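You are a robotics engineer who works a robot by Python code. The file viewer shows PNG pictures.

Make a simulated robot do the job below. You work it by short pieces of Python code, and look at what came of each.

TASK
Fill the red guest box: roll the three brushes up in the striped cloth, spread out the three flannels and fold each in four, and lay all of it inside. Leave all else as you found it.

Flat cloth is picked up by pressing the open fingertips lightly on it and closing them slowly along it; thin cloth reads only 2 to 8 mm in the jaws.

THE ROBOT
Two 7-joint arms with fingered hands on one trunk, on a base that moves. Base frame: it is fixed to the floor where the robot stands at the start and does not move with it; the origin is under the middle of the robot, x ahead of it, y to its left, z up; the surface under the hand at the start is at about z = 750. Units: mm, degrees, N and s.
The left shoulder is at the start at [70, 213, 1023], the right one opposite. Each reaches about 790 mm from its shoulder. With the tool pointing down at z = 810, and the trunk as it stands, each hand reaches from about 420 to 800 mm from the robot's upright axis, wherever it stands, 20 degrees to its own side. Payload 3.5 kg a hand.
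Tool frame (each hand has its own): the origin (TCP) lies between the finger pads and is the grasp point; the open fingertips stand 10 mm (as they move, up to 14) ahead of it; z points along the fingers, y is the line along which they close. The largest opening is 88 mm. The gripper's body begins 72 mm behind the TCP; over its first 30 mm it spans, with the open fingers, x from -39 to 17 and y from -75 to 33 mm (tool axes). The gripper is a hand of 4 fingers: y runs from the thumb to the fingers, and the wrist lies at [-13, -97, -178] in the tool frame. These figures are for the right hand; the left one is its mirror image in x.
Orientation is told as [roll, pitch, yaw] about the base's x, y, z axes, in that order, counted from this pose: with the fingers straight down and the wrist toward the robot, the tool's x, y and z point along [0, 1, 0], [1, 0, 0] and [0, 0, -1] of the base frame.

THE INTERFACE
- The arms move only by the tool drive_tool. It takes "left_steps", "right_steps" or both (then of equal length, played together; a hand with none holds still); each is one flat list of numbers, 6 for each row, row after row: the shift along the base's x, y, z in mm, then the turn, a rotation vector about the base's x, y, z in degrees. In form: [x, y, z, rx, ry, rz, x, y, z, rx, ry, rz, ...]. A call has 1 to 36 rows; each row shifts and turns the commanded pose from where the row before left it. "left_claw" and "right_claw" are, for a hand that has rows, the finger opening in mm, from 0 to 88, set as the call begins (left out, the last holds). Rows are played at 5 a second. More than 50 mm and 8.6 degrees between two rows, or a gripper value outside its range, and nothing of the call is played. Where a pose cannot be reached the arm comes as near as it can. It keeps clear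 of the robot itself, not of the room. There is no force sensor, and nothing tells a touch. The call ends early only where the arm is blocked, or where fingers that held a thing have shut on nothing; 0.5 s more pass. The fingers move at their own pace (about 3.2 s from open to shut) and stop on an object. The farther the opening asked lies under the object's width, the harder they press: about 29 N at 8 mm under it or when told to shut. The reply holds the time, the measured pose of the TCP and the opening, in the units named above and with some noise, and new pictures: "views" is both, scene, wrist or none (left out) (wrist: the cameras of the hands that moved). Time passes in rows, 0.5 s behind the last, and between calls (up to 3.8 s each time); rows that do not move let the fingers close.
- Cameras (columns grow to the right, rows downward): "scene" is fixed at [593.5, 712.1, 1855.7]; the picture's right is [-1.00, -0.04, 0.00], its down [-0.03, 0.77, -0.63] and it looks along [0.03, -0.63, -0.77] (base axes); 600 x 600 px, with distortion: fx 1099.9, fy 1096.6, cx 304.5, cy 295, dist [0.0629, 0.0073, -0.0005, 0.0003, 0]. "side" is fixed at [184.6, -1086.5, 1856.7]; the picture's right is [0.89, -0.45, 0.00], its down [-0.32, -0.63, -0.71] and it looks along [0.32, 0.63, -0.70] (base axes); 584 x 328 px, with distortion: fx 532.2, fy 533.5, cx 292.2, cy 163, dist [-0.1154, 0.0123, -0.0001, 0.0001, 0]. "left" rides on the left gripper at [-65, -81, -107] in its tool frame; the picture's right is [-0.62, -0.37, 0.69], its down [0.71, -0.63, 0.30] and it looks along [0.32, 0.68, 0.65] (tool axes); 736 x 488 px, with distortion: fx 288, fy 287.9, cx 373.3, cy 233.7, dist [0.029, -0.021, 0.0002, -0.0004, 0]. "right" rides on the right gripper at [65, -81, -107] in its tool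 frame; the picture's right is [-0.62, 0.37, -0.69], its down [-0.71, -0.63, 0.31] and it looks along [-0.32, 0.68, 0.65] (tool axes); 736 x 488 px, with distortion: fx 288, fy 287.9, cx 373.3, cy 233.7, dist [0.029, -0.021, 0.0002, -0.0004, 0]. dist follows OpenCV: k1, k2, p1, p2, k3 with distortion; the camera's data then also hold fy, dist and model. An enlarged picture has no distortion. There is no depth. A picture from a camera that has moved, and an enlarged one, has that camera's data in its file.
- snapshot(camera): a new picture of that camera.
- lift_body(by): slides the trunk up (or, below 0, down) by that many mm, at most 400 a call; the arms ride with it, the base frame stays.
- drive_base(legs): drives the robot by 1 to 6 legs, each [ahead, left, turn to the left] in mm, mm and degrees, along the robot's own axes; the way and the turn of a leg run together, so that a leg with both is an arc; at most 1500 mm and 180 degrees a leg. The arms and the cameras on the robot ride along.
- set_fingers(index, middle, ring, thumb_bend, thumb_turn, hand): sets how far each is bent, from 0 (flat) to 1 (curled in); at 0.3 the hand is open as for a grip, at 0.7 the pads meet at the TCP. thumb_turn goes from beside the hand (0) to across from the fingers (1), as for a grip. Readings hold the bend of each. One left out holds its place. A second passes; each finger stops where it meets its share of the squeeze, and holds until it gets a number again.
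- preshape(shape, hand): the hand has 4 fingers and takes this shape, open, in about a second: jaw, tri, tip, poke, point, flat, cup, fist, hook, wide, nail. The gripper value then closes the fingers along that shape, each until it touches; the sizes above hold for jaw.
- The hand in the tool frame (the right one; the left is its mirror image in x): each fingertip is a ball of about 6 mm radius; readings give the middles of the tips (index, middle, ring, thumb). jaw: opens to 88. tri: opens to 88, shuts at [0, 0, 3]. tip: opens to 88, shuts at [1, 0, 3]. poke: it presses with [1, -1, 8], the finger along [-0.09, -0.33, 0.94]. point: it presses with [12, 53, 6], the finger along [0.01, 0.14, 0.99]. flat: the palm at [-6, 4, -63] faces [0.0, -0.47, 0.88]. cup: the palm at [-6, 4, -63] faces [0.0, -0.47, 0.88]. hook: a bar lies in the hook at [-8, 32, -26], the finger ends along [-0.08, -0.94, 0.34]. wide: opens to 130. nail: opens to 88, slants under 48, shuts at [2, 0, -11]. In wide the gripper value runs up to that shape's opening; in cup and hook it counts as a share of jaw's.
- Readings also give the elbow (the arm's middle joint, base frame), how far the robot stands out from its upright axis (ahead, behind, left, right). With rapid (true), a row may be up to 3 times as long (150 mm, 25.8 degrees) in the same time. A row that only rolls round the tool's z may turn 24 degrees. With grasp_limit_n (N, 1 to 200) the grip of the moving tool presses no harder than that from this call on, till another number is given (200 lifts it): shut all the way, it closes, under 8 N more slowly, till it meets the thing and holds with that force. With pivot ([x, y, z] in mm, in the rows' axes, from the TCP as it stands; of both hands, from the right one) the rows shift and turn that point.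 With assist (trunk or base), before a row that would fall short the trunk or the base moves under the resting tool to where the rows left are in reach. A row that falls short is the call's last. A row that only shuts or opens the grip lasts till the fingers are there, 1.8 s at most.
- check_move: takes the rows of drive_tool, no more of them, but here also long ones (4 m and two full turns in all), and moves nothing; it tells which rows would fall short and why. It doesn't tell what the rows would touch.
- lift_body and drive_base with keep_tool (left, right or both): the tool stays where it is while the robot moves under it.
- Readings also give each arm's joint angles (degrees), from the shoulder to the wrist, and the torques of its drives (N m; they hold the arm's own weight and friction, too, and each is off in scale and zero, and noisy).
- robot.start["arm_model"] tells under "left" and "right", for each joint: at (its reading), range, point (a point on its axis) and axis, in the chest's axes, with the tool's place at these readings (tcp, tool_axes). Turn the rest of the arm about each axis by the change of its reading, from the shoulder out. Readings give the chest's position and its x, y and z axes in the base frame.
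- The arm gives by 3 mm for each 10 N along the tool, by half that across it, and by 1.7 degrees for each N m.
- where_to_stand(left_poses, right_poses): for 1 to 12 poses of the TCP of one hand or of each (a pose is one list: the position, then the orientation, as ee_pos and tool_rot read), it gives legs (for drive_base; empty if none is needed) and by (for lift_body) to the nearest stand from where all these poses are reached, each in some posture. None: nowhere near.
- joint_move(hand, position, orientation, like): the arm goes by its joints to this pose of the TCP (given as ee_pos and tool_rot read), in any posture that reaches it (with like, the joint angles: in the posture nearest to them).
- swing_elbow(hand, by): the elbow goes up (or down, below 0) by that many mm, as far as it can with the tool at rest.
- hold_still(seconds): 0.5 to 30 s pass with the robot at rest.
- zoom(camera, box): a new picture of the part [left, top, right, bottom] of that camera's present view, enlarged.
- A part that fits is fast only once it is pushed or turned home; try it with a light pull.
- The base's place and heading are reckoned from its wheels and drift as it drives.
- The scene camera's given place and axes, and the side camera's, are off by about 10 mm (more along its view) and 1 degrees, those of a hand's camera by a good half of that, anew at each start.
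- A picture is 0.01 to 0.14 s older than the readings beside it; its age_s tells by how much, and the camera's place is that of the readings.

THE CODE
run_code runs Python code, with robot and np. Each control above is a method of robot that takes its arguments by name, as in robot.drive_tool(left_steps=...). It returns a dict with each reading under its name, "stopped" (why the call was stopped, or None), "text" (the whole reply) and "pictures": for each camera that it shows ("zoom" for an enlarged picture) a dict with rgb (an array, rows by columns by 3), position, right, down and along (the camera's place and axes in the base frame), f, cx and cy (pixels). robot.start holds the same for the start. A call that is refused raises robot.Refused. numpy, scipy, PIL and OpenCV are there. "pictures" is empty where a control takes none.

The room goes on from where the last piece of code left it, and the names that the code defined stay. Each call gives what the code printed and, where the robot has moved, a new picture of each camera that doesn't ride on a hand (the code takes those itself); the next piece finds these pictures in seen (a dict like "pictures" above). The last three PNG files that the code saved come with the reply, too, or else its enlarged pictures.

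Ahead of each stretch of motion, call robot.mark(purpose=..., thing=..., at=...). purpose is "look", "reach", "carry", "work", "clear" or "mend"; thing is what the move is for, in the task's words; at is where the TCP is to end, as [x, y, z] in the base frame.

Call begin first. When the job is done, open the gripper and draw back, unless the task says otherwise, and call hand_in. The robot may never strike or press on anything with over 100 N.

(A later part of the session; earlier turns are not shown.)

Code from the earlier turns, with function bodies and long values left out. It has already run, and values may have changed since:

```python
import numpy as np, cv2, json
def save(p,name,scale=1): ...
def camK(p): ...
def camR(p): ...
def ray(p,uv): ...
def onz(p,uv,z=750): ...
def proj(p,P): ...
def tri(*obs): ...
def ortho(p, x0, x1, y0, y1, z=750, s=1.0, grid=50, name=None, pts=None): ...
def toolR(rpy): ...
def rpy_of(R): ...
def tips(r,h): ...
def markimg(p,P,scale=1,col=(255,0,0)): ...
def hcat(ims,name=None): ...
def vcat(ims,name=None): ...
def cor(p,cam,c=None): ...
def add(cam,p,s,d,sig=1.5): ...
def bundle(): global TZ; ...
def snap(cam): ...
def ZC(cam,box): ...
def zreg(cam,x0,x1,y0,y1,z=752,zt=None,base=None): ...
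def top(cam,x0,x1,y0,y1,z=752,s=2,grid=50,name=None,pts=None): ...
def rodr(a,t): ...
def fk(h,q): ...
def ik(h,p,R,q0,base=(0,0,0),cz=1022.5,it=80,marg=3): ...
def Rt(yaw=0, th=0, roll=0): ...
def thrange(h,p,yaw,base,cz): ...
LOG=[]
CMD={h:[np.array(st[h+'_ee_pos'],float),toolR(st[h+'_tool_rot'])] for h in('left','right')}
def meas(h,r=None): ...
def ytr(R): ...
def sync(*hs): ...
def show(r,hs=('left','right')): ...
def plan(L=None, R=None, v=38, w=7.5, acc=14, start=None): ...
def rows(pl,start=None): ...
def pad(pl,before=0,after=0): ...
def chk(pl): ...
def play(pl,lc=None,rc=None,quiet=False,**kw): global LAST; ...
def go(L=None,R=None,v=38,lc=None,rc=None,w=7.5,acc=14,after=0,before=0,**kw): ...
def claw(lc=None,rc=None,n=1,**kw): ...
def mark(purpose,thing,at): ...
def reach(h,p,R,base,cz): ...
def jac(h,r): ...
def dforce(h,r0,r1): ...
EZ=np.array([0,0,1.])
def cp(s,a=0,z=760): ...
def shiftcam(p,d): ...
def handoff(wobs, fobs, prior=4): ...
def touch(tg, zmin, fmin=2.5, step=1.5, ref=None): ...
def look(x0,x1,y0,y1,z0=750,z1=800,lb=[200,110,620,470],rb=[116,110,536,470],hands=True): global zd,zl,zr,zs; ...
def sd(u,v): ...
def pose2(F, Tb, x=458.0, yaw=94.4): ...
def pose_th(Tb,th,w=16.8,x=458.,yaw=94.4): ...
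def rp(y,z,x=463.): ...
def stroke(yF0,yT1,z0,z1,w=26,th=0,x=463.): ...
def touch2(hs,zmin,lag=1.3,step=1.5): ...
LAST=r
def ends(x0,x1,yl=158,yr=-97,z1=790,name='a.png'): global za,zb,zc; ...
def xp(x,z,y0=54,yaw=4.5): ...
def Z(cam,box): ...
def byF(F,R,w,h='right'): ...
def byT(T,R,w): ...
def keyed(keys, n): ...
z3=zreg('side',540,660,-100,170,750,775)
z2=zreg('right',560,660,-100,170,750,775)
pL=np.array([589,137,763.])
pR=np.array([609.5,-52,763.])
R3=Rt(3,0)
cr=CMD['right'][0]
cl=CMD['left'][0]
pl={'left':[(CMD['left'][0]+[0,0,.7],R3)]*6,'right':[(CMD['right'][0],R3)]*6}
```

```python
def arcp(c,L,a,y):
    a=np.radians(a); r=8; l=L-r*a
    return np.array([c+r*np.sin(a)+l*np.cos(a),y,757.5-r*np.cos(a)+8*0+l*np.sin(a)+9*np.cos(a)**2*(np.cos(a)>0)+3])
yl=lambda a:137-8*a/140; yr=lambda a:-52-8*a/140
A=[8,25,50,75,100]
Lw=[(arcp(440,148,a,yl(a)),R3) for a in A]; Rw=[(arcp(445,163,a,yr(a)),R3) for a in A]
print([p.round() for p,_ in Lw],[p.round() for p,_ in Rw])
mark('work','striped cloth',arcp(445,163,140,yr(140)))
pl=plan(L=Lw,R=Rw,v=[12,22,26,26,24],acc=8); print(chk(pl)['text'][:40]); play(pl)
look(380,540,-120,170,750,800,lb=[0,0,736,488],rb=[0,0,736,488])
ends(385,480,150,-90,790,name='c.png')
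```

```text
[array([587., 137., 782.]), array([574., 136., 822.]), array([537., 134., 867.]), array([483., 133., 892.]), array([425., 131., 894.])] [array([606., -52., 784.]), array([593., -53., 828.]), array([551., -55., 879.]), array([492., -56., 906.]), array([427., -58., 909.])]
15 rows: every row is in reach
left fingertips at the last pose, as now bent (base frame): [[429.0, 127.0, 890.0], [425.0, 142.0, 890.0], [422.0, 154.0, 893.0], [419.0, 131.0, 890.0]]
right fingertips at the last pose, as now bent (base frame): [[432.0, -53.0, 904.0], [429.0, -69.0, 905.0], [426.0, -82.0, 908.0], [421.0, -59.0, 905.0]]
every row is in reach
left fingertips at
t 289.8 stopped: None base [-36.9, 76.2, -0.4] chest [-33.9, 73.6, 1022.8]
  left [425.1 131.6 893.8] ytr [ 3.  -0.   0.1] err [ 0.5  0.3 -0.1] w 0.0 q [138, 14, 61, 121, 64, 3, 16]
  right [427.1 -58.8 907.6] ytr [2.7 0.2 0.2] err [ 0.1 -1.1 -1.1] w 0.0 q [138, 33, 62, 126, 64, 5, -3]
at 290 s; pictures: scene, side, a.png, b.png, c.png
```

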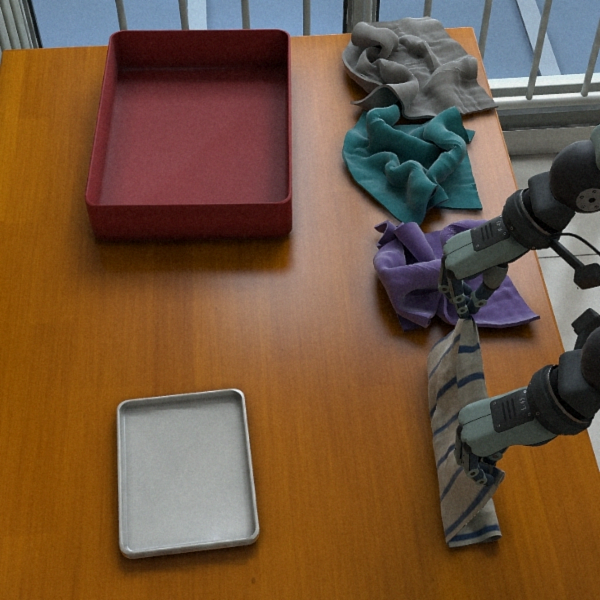

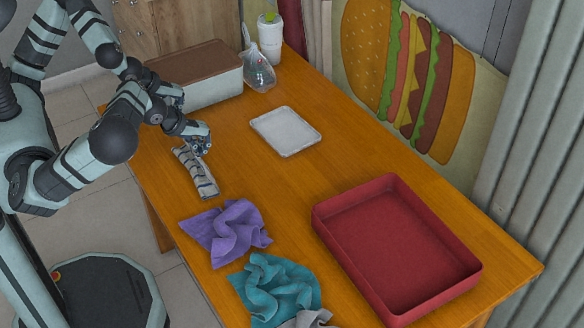

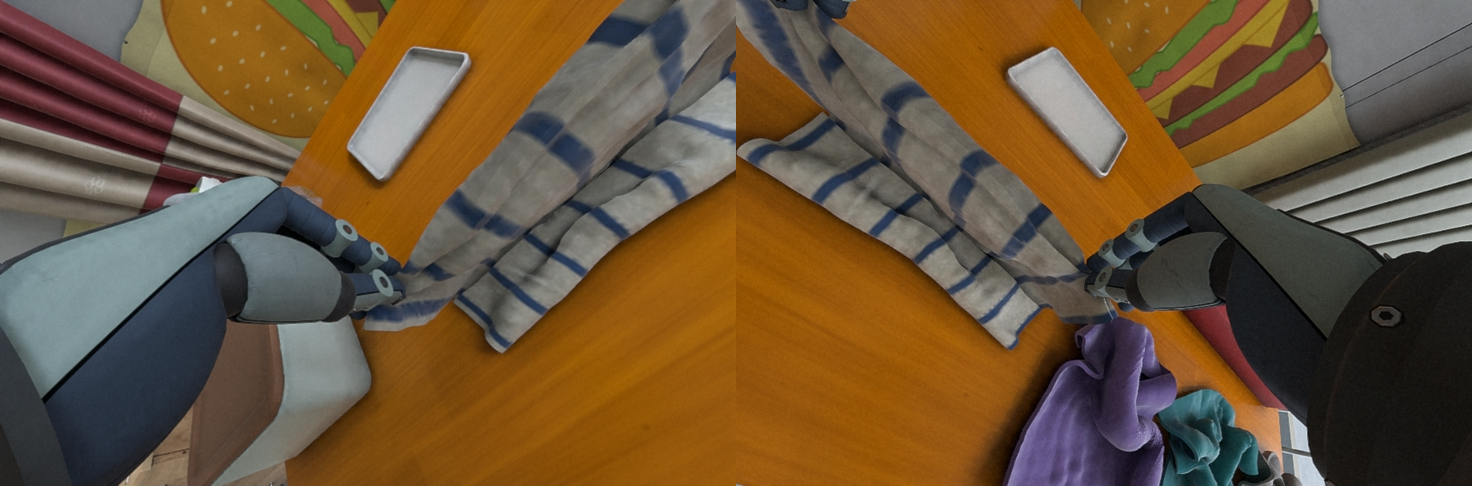

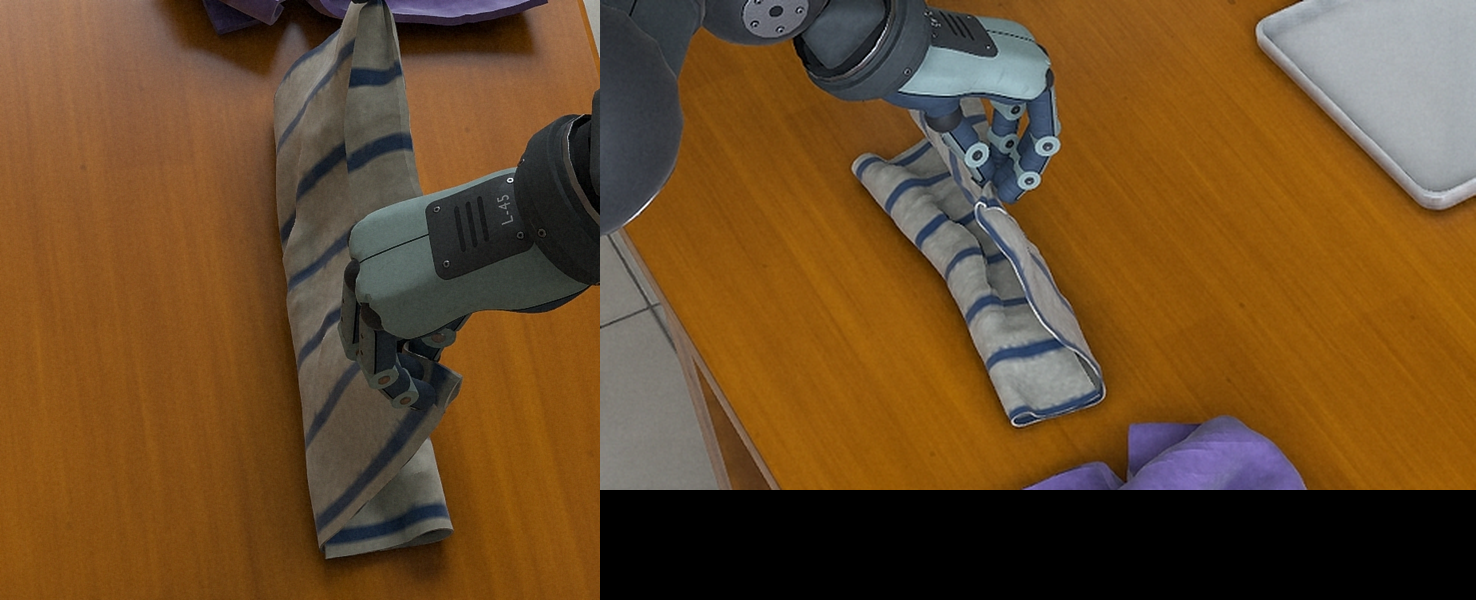

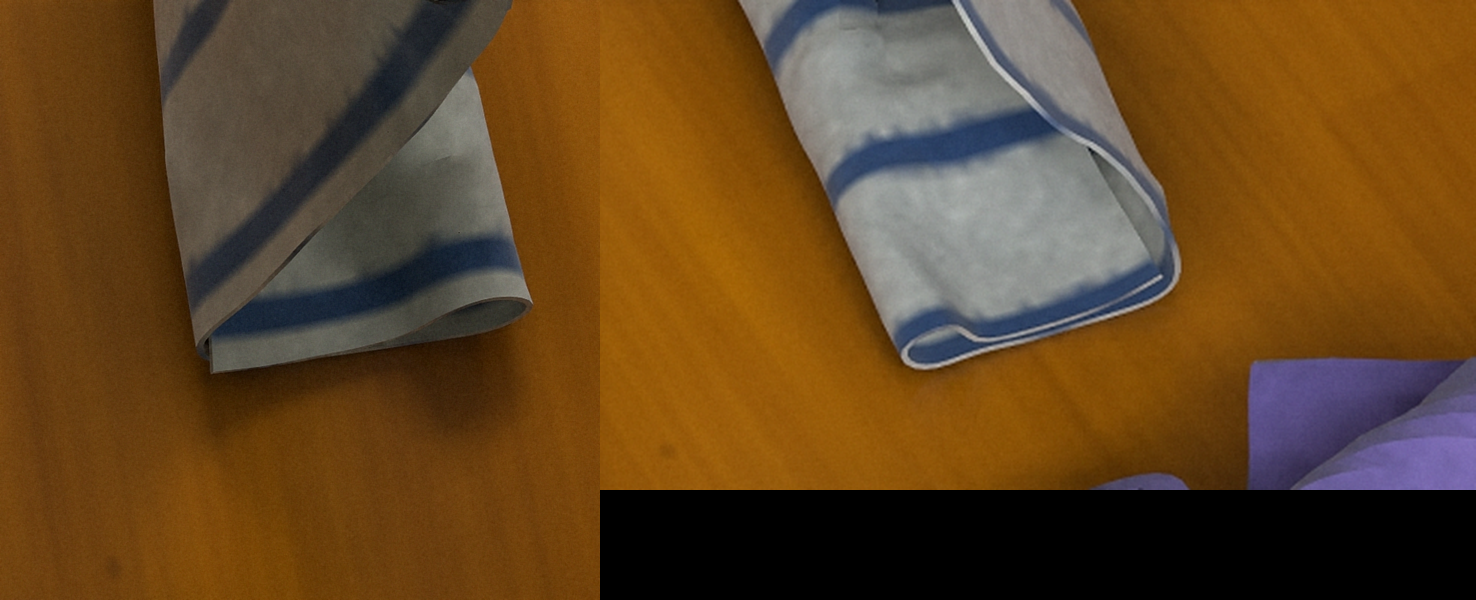

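```python
A=[(115,6),(130,14),(143,20)]
Lw=[(arcp(440,148+e,a,yl(a)),Rt(3,(a-100)*.25)) for a,e in A]; Rw=[(arcp(445,163+e,a,yr(a)),Rt(3,(a-100)*.25)) for a,e in A]
print([p.round() for p,_ in Lw],[p.round() for p,_ in Rw])
pl=plan(L=Lw,R=Rw,v=[20,20,16],acc=8); c=chk(pl)['text']
if c.startswith('every'):
    play(pl)
    look(300,500,-120,170,750,800,lb=[0,0,736,488],rb=[0,0,736,488])
    ends(375,470,150,-90,790,name='c.png')
```

```text
[array([389., 130., 889.]), array([354., 130., 876.]), array([327., 129., 856.])] [array([388., -59., 902.]), array([349., -59., 887.]), array([320., -60., 865.])]
9 rows: every row is in reach
left fingertips at the last pose, as now bent (base frame): [[330.0, 124.0, 851.0], [327.0, 139.0, 852.0], [324.0, 152.0, 855.0], [320.0, 129.0, 853.0]]
right fingertips at the last pose, as now bent (base frame): [[324.0, -55.0, 859.0], [321.0, -71.0, 861.0], [319.0, -84.0, 864.0], [314.0, -62.0, 862.0]]
t 292.1 stopped: None base [-36.9, 76.2, -0.4] chest [-33.9, 73.5, 1022.3]
  left [326.7 129.1 856. ] ytr [ 3.  10.8  0.2] err [0.1 0.3 0. ] w 0.0 q [138, 13, 67, 135, 64, -3, 31]
  right [320.4 -61.2 864.6] ytr [ 3.1 10.8  0.2] err [ 0.8 -1.  -0.4] w 0.0 q [137, 35, 67, 144, 68, -1, 13]
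at 292 s; pictures: scene, side, a.png, b.png, c.png
```

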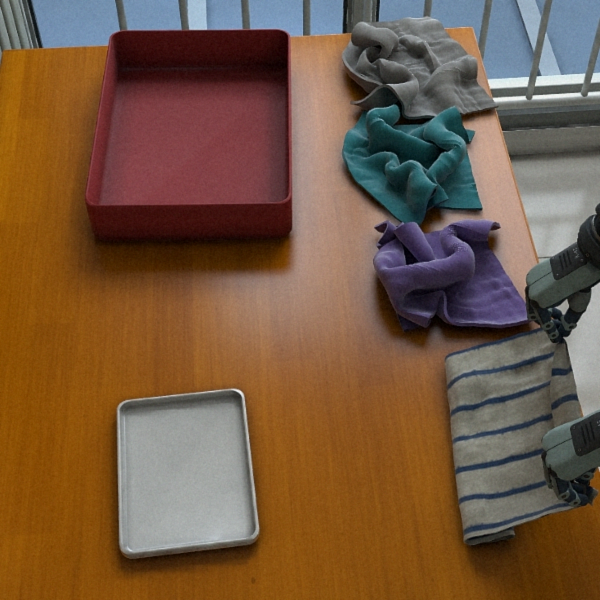

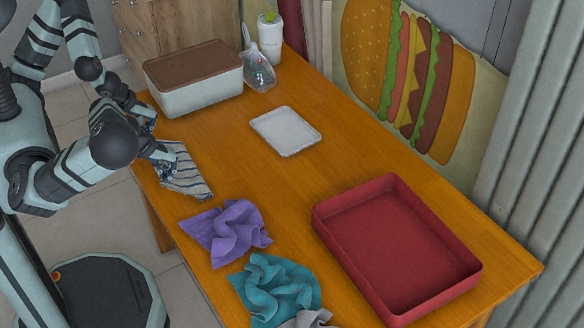

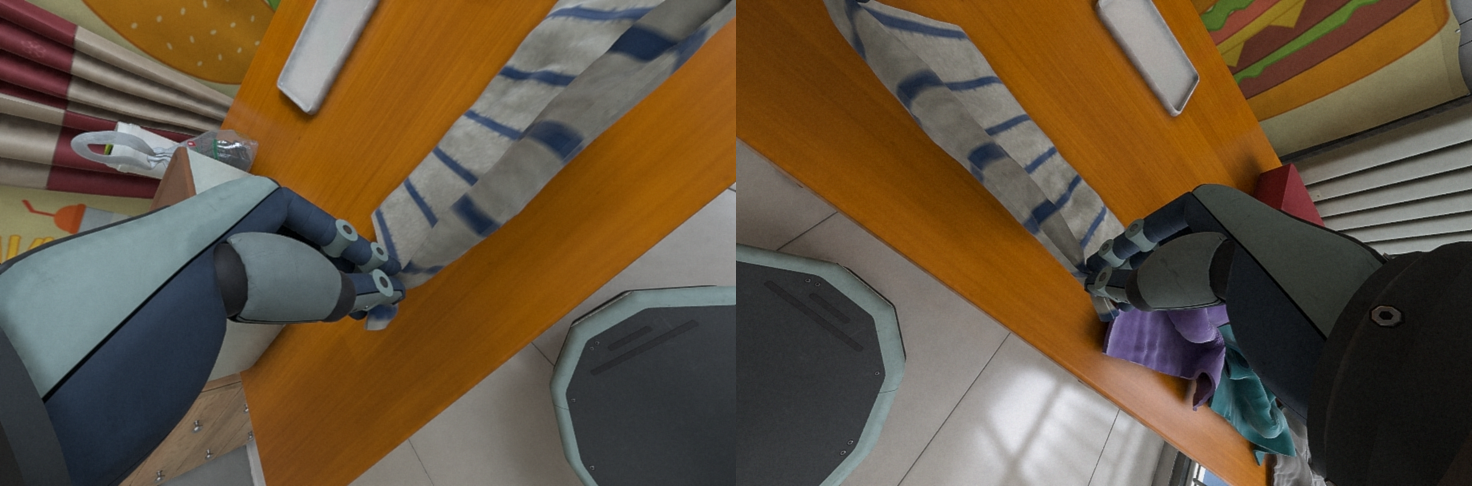

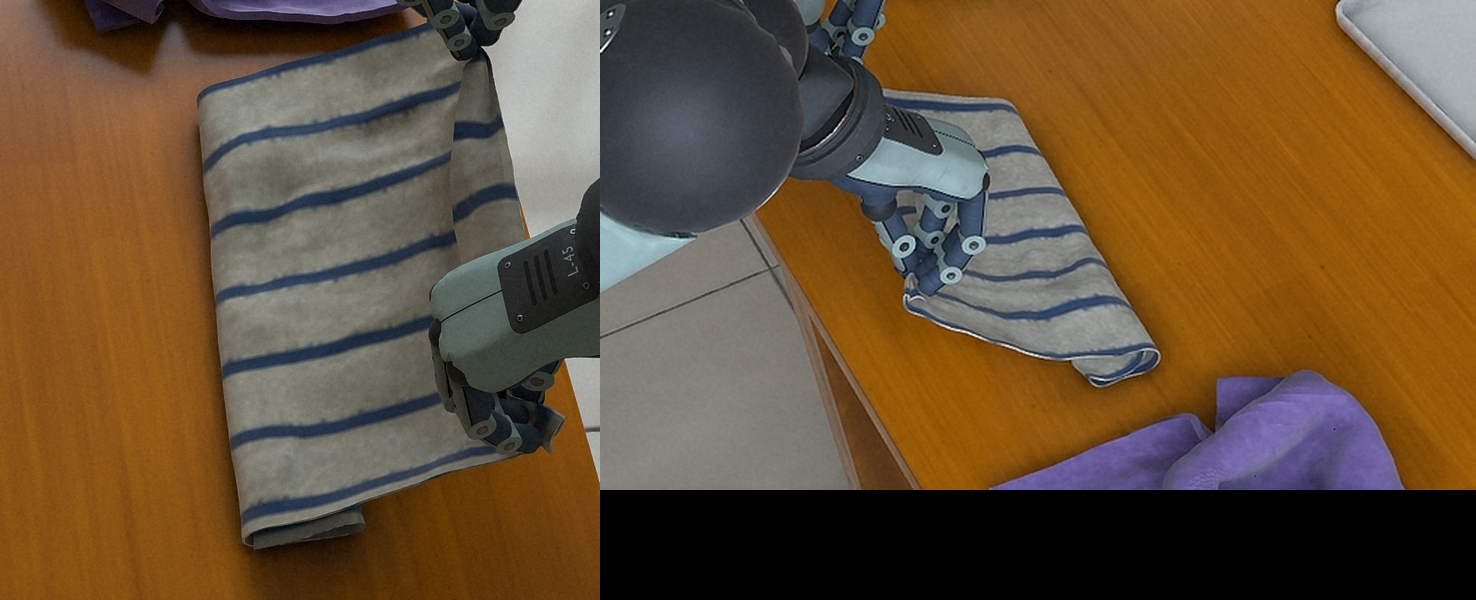

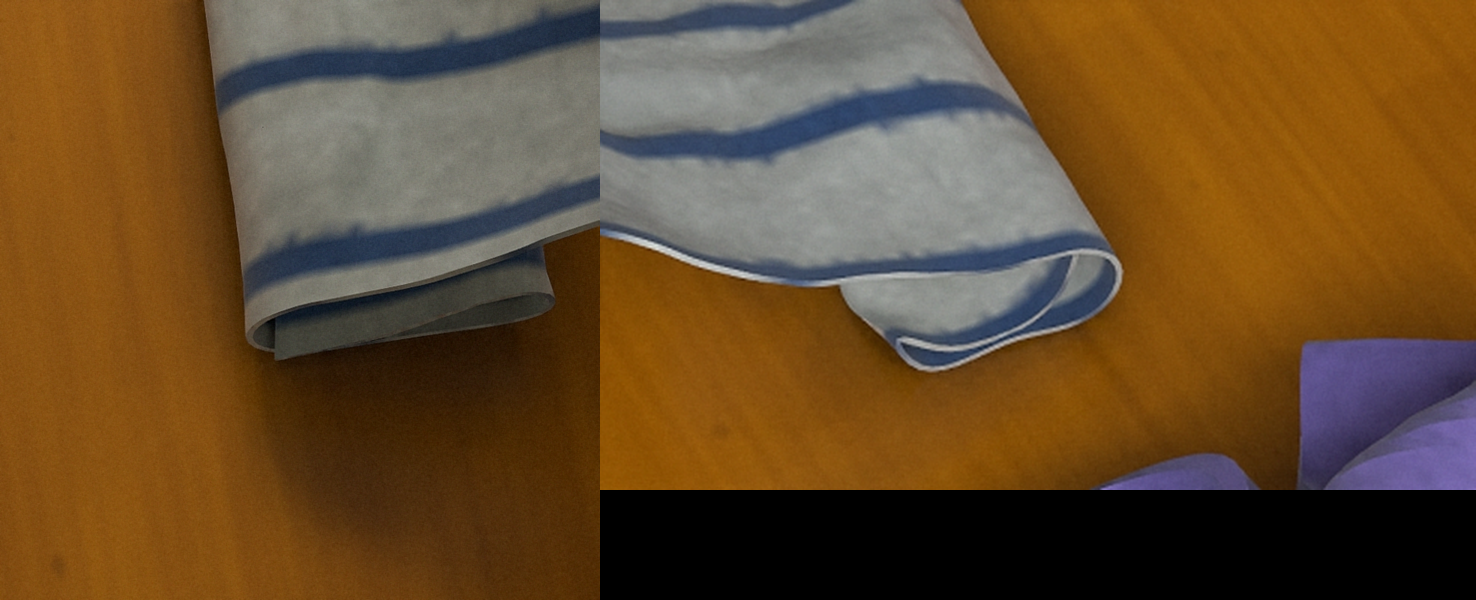

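```python
mark('clear','striped cloth',[350,0,870])
pl=plan(L=[(CMD['left'][0]+[0,0,-14],Rt(3,12))],R=[(CMD['right'][0]+[0,0,-16],Rt(3,12))],v=4)
pl={h:(x+[x[-1]]*7)[:7] for h,x in pl.items()}
play(pl,lc=24,rc=22,quiet=True)
look(260,470,-120,170,750,800,lb=[0,0,736,488],rb=[0,0,736,488])
```

```text
at 294 s; pictures: scene, side, a.png, b.png
```

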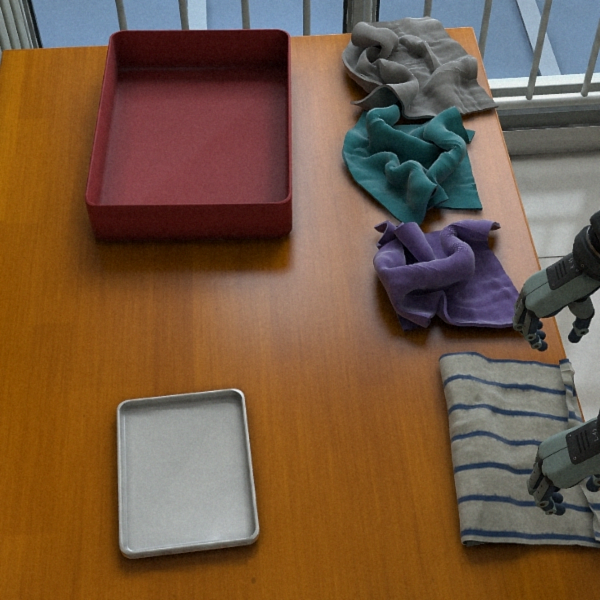

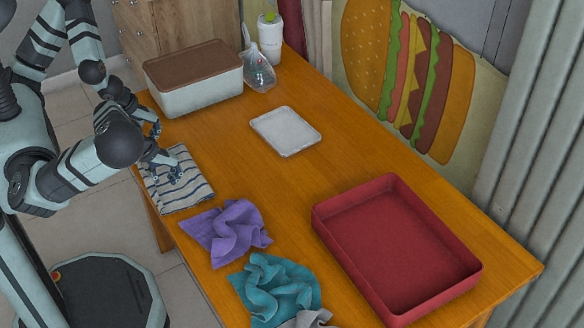

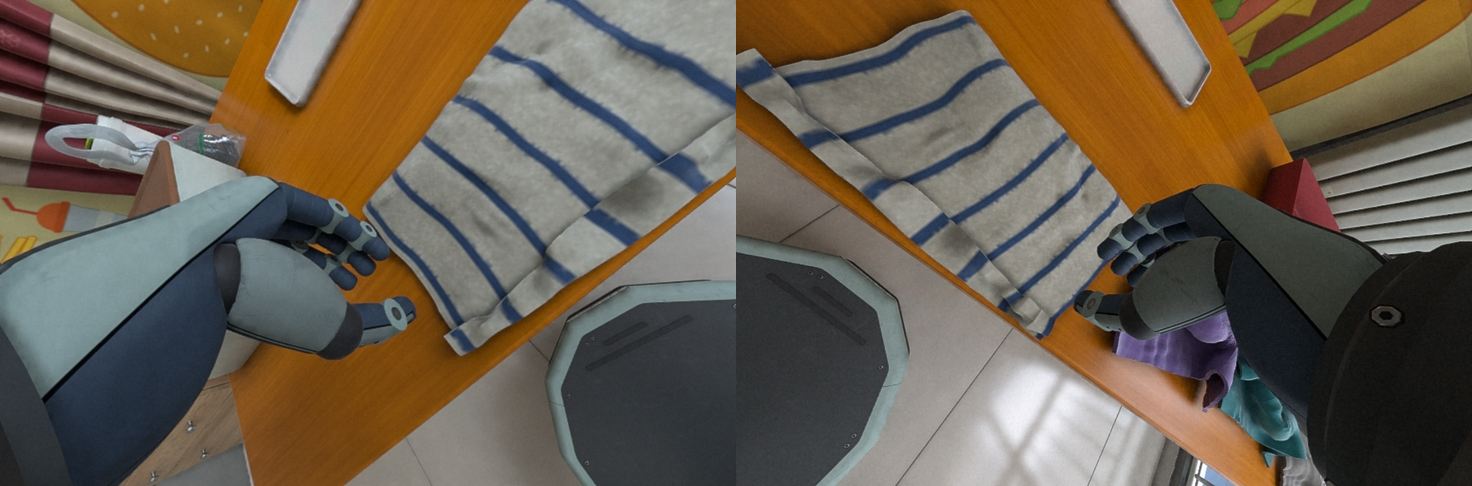

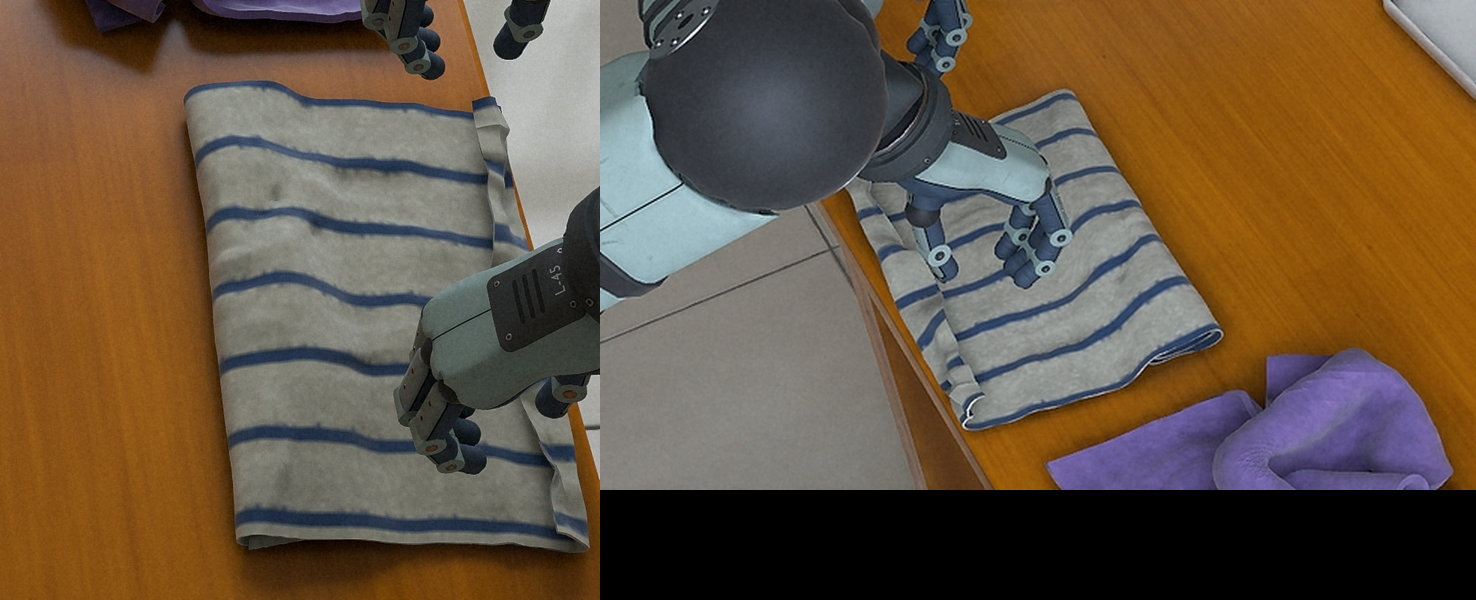

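```python
W=32; Yw=4; R4=Rt(Yw,0); D4=np.array([np.cos(np.radians(Yw)),np.sin(np.radians(Yw)),0])
F0=np.array([388,24,0.])
mark('work','brushes in the striped cloth',byF(F0+D4*90+EZ*769.5,R4,W)[0])
cl=CMD['left'][0]
pl=plan(L=[(cl+[6,40,25],Rt(-2,8)),([345,235,890],Rt(-12,3)),([350,250,895],Rt(-15,0)),([350,251,895],Rt(-15,0))],
        R=[(CMD['right'][0]+[14,25,-8],Rt(3,8)),byF(F0+EZ*795,Rt(4,2),W),byF(F0+EZ*776,R4,W),byF(F0+D4*3+EZ*768,R4,W)],v=[24,28,16,8])
print(chk(pl)['text'][:30]); play(pl,rc=W,quiet=True)
r=go(R=[byF(F0+D4*14+EZ*769,R4,W),byF(F0+D4*80+EZ*769.5,R4,W)],v=[7,10])
print(tips(LAST,'right').round(1))
look(320,540,-120,170,750,790)
ends(410,500,150,-88,785,name='c.png')
```

```text
10 rows: left hand would fall short: row 7, 8 (row 7: joint 4 at its end (1 is at the shoulder); short by 19.0 mm and 4.0 degrees; the last pose is in reach with the trunk moved by -50.0 mm; with assist the robot looks for a place from which the rows are in reach)
left fingertips at the last pose, as now bent (base frame): [[366.0, 242.0, 892.0], [370.0, 255.0, 891.0], [373.0, 269.0, 895.0], [332.0, 256.0, 893.0]]
right fingertips at the last pose, as now bent (base frame): [[385.0, 37.0, 767.0], [386.0, 23.0, 767.0], [388.0, 9.0, 770.0], [350.0, 29.0, 768.0]]
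left hand would fall short: ro
t 298.5 stopped: None base [-36.9, 76.2, -0.4] chest [-34.1, 74.8, 1022.4]
  right [442.3  35.3 798. ] ytr [ 4.1  1.9 -0.1] err [-2.6 -1.7 25.8] w 32.5 q [119, 12, 61, 114, 61, 18, 5]
[[462.2  41.5 794. ]
 [465.1  27.4 793.7]
 [467.   13.6 797.4]
 [419.1  33.1 797.3]]
at 299 s; pictures: scene, side, a.png, b.png, c.png
```

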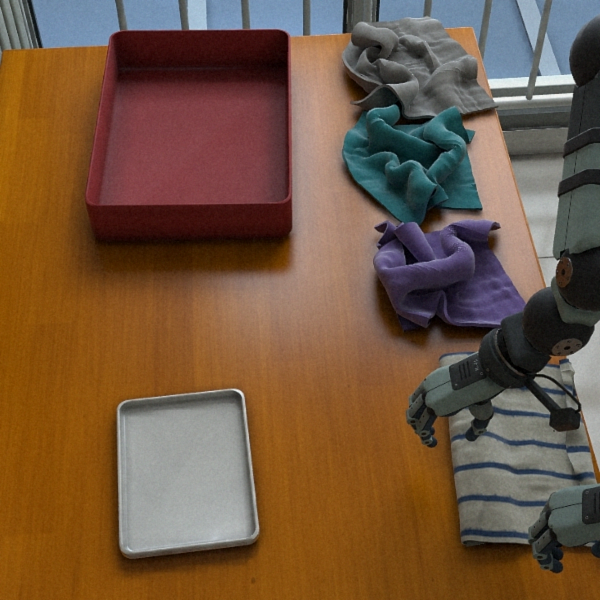

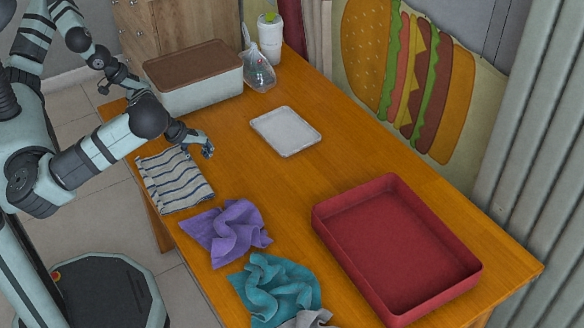

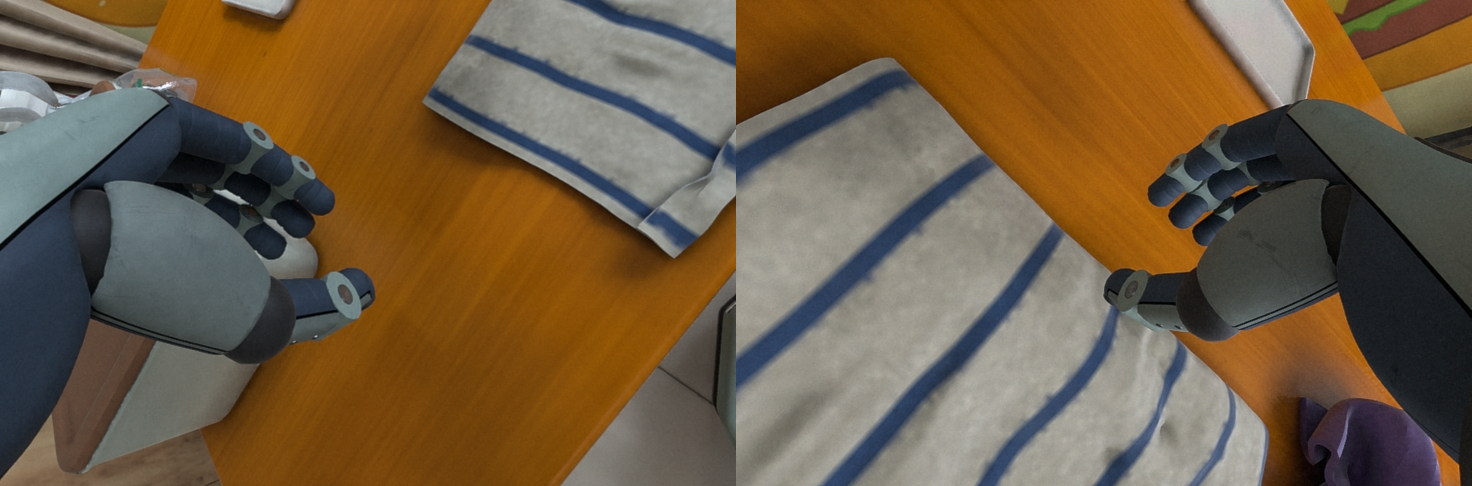

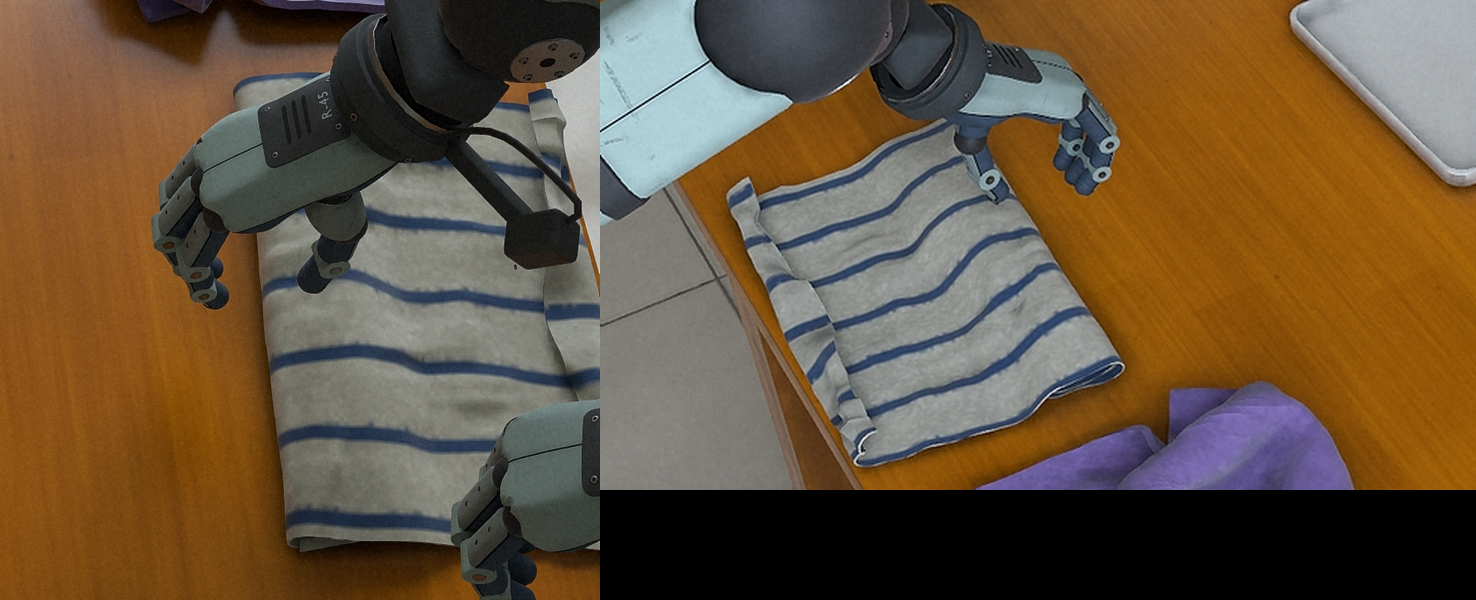

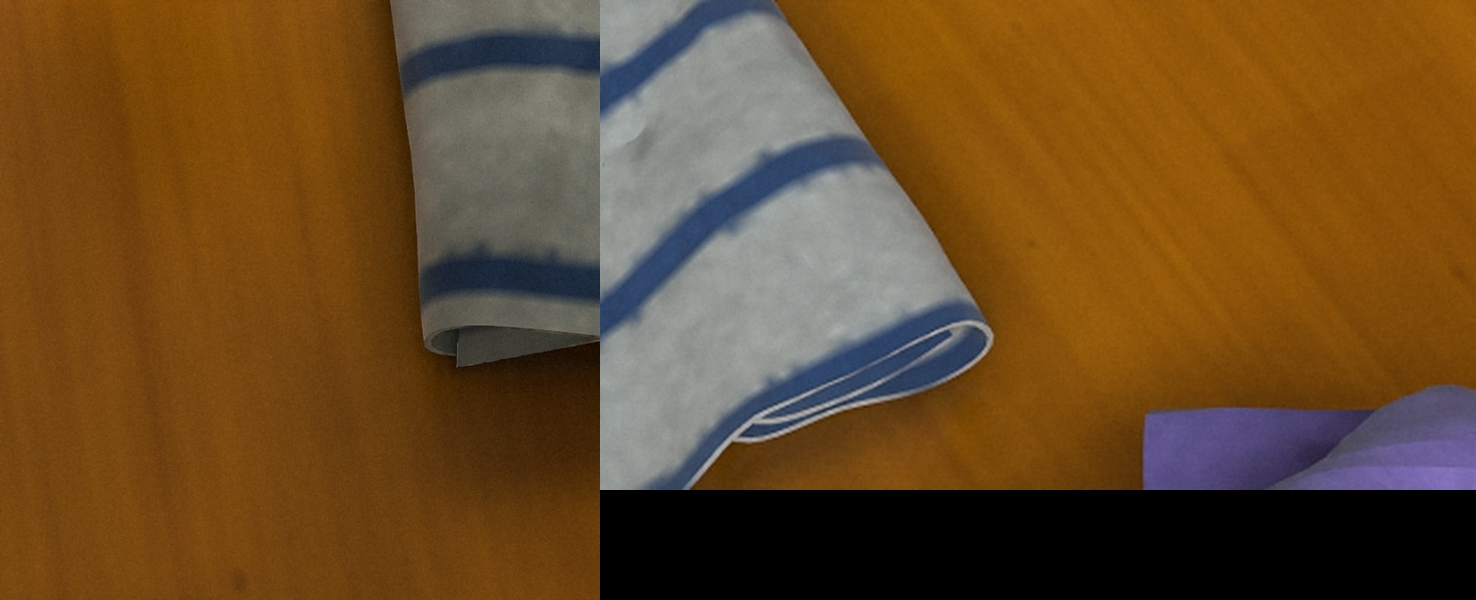

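```python
def play(pl,lc=None,rc=None,quiet=False,tol=8,check=True,**kw):
    global LAST
    N=len(next(iter(pl.values())))
    for i in range(0,N,36):
        part={h:x[i:i+36] for h,x in pl.items()}; a=rows(part)
        if check:
            t=robot.check_move(**a)['text']
            if not t.startswith('every row'): print(t); raise RuntimeError('not in reach; nothing played of this part')
        if i==0:
            if lc is not None:a['left_claw']=lc
            if rc is not None:a['right_claw']=rc
        r=robot.drive_tool(**a,**kw); LAST=r; LOG.append({k:v for k,v in r.items() if k!='pictures'})
        for h in part: CMD[h]=list(part[h][-1])
        bad=[h for h in part if np.linalg.norm(np.array(r[h+'_ee_pos'])-CMD[h][0])>tol]
        if r['stopped'] or bad:
            print(r['text'][:600]); show(r,list(pl)); raise RuntimeError('stopped or off: %s'%bad)
    if not quiet: show(r,list(pl))
    return r
sync(); print({h:(CMD[h][0].round(1)) for h in CMD}, LAST['left_tool_rot'])
```

```text
{'left': array([342.7, 218.8, 885.2]), 'right': array([442.3,  35.3, 798. ])} [0.1, 5.0, -9.2]
at 299 s; pictures: none, as the robot has not moved
```

```python
mark('work','brushes in the striped cloth',byF(F0+D4*80+EZ*769.5,R4,W)[0])
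pl=plan(R=[byF(F0+D4*14+EZ*792,Rt(4,1),W),byF(F0+EZ*778,R4,W),byF(F0+D4*3+EZ*768.5,R4,W),byF(F0+D4*16+EZ*769,R4,W),byF(F0+D4*80+EZ*769.5,R4,W)],v=[24,14,8,7,10])
play(pl)
print(tips(LAST,'right').round(1))
look(320,540,-120,170,750,790)
ends(410,500,150,-88,785,name='c.png')
```

```text
t 302.2 stopped: None base [-36.9, 76.2, -0.4] chest [-34.3, 74.8, 1022.6]
  right [445.1  38.  772.7] ytr [ 4.2  0.1 -0.1] err [0.2 1.  0.5] w 31.3 q [115, 11, 58, 113, 60, 24, 5]
[[466.6  44.5 768.8]
 [467.5  30.9 768.9]
 [469.9  16.4 772.8]
 [421.9  35.8 771.2]]
at 302 s; pictures: scene, side, a.png, b.png, c.png
```

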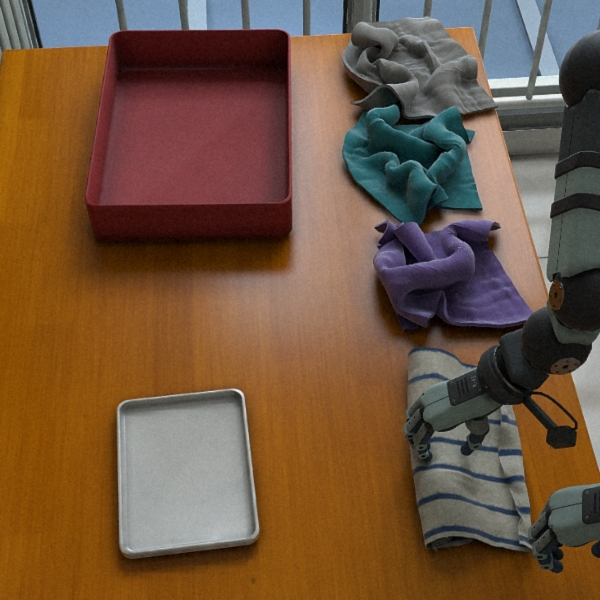

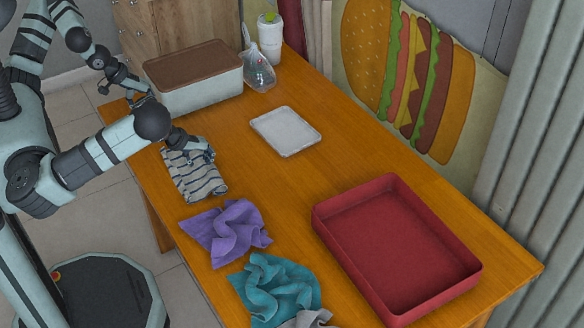

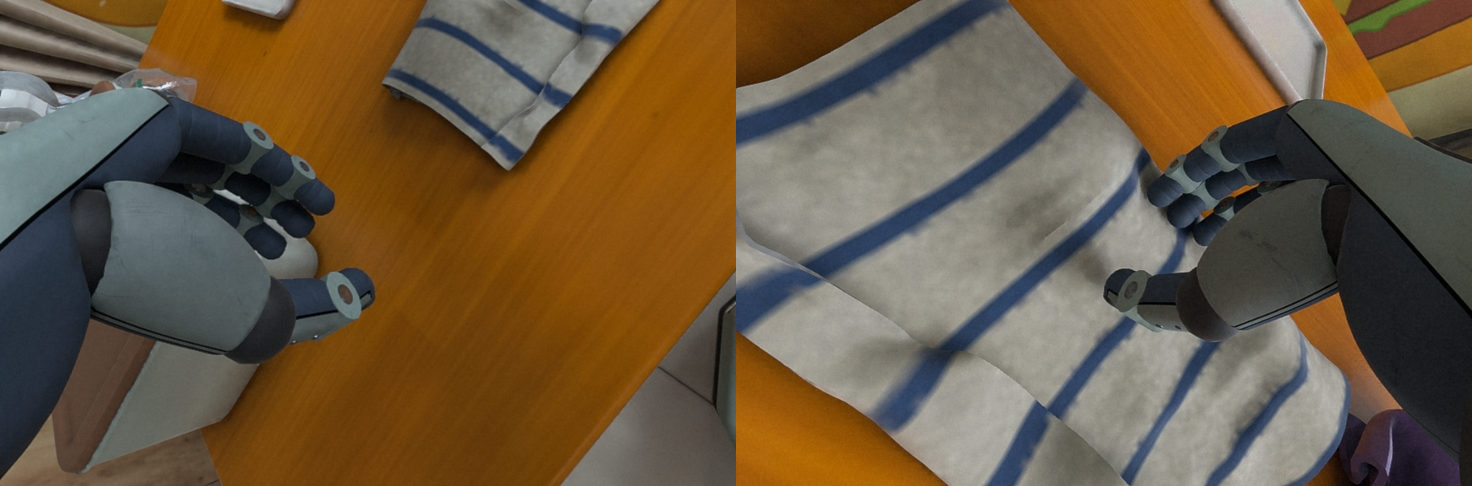

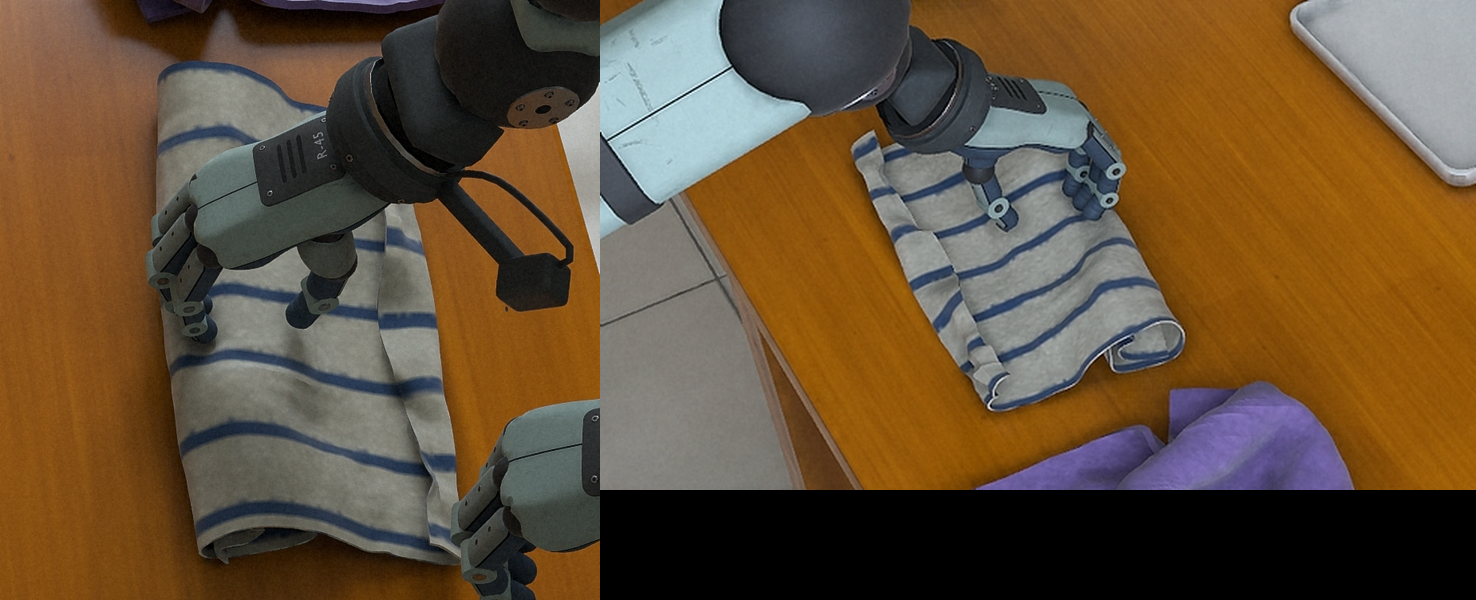

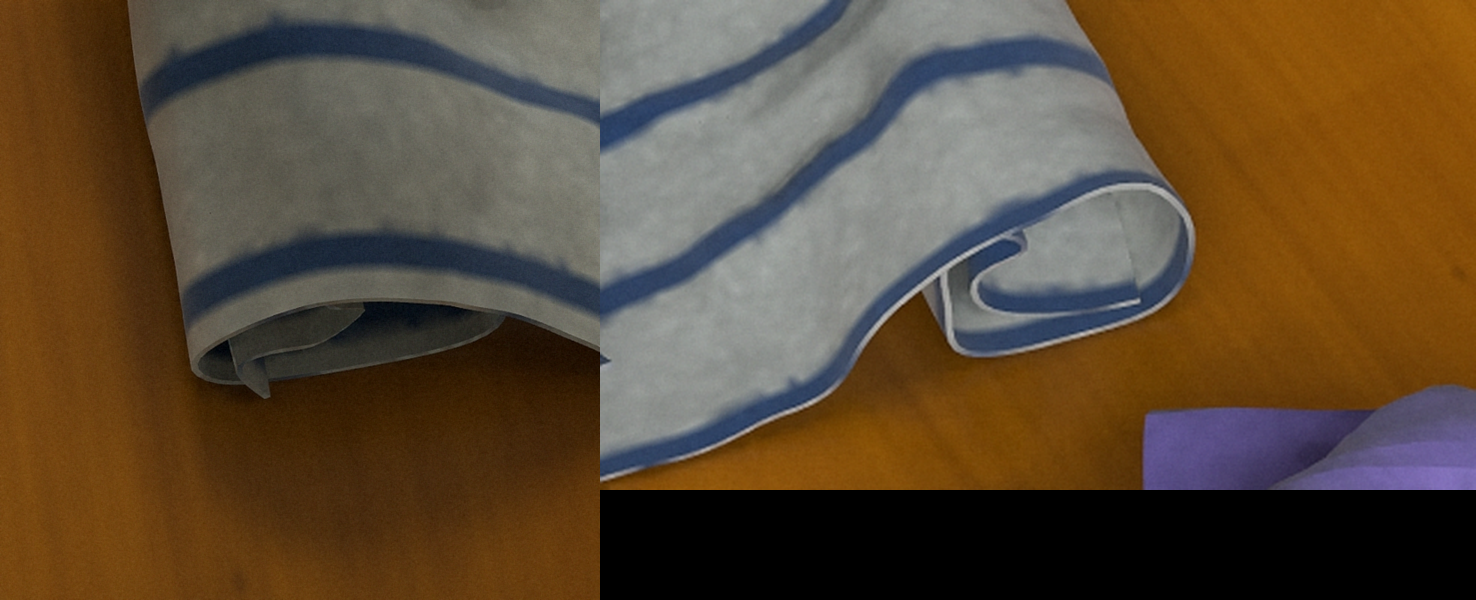

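```python
p=CMD['right'][0].copy()
mark('work','brushes in the striped cloth',p+D4*96)
r=go(R=[(p+D4*30+[0,-2,-1.5],R4),(p+D4*96+[0,-5,-1.5],R4)],v=[10,11])
print(tips(LAST,'right').round(1))
look(400,600,-120,170,750,790)
ends(455,545,152,-85,785,name='c.png')
```

```text
t 304.6 stopped: None base [-36.9, 76.2, -0.4] chest [-34.0, 74.9, 1022.1]
  right [541.3  39.3 771.3] ytr [3.7 0.  0.2] err [0.6 0.6 0.6] w 31.3 q [111, 9, 56, 89, 50, 15, -14]
[[562.8  45.6 767.4]
 [564.3  30.7 768.6]
 [565.9  17.4 771.3]
 [518.7  37.3 768.4]]
at 305 s; pictures: scene, side, a.png, b.png, c.png
```

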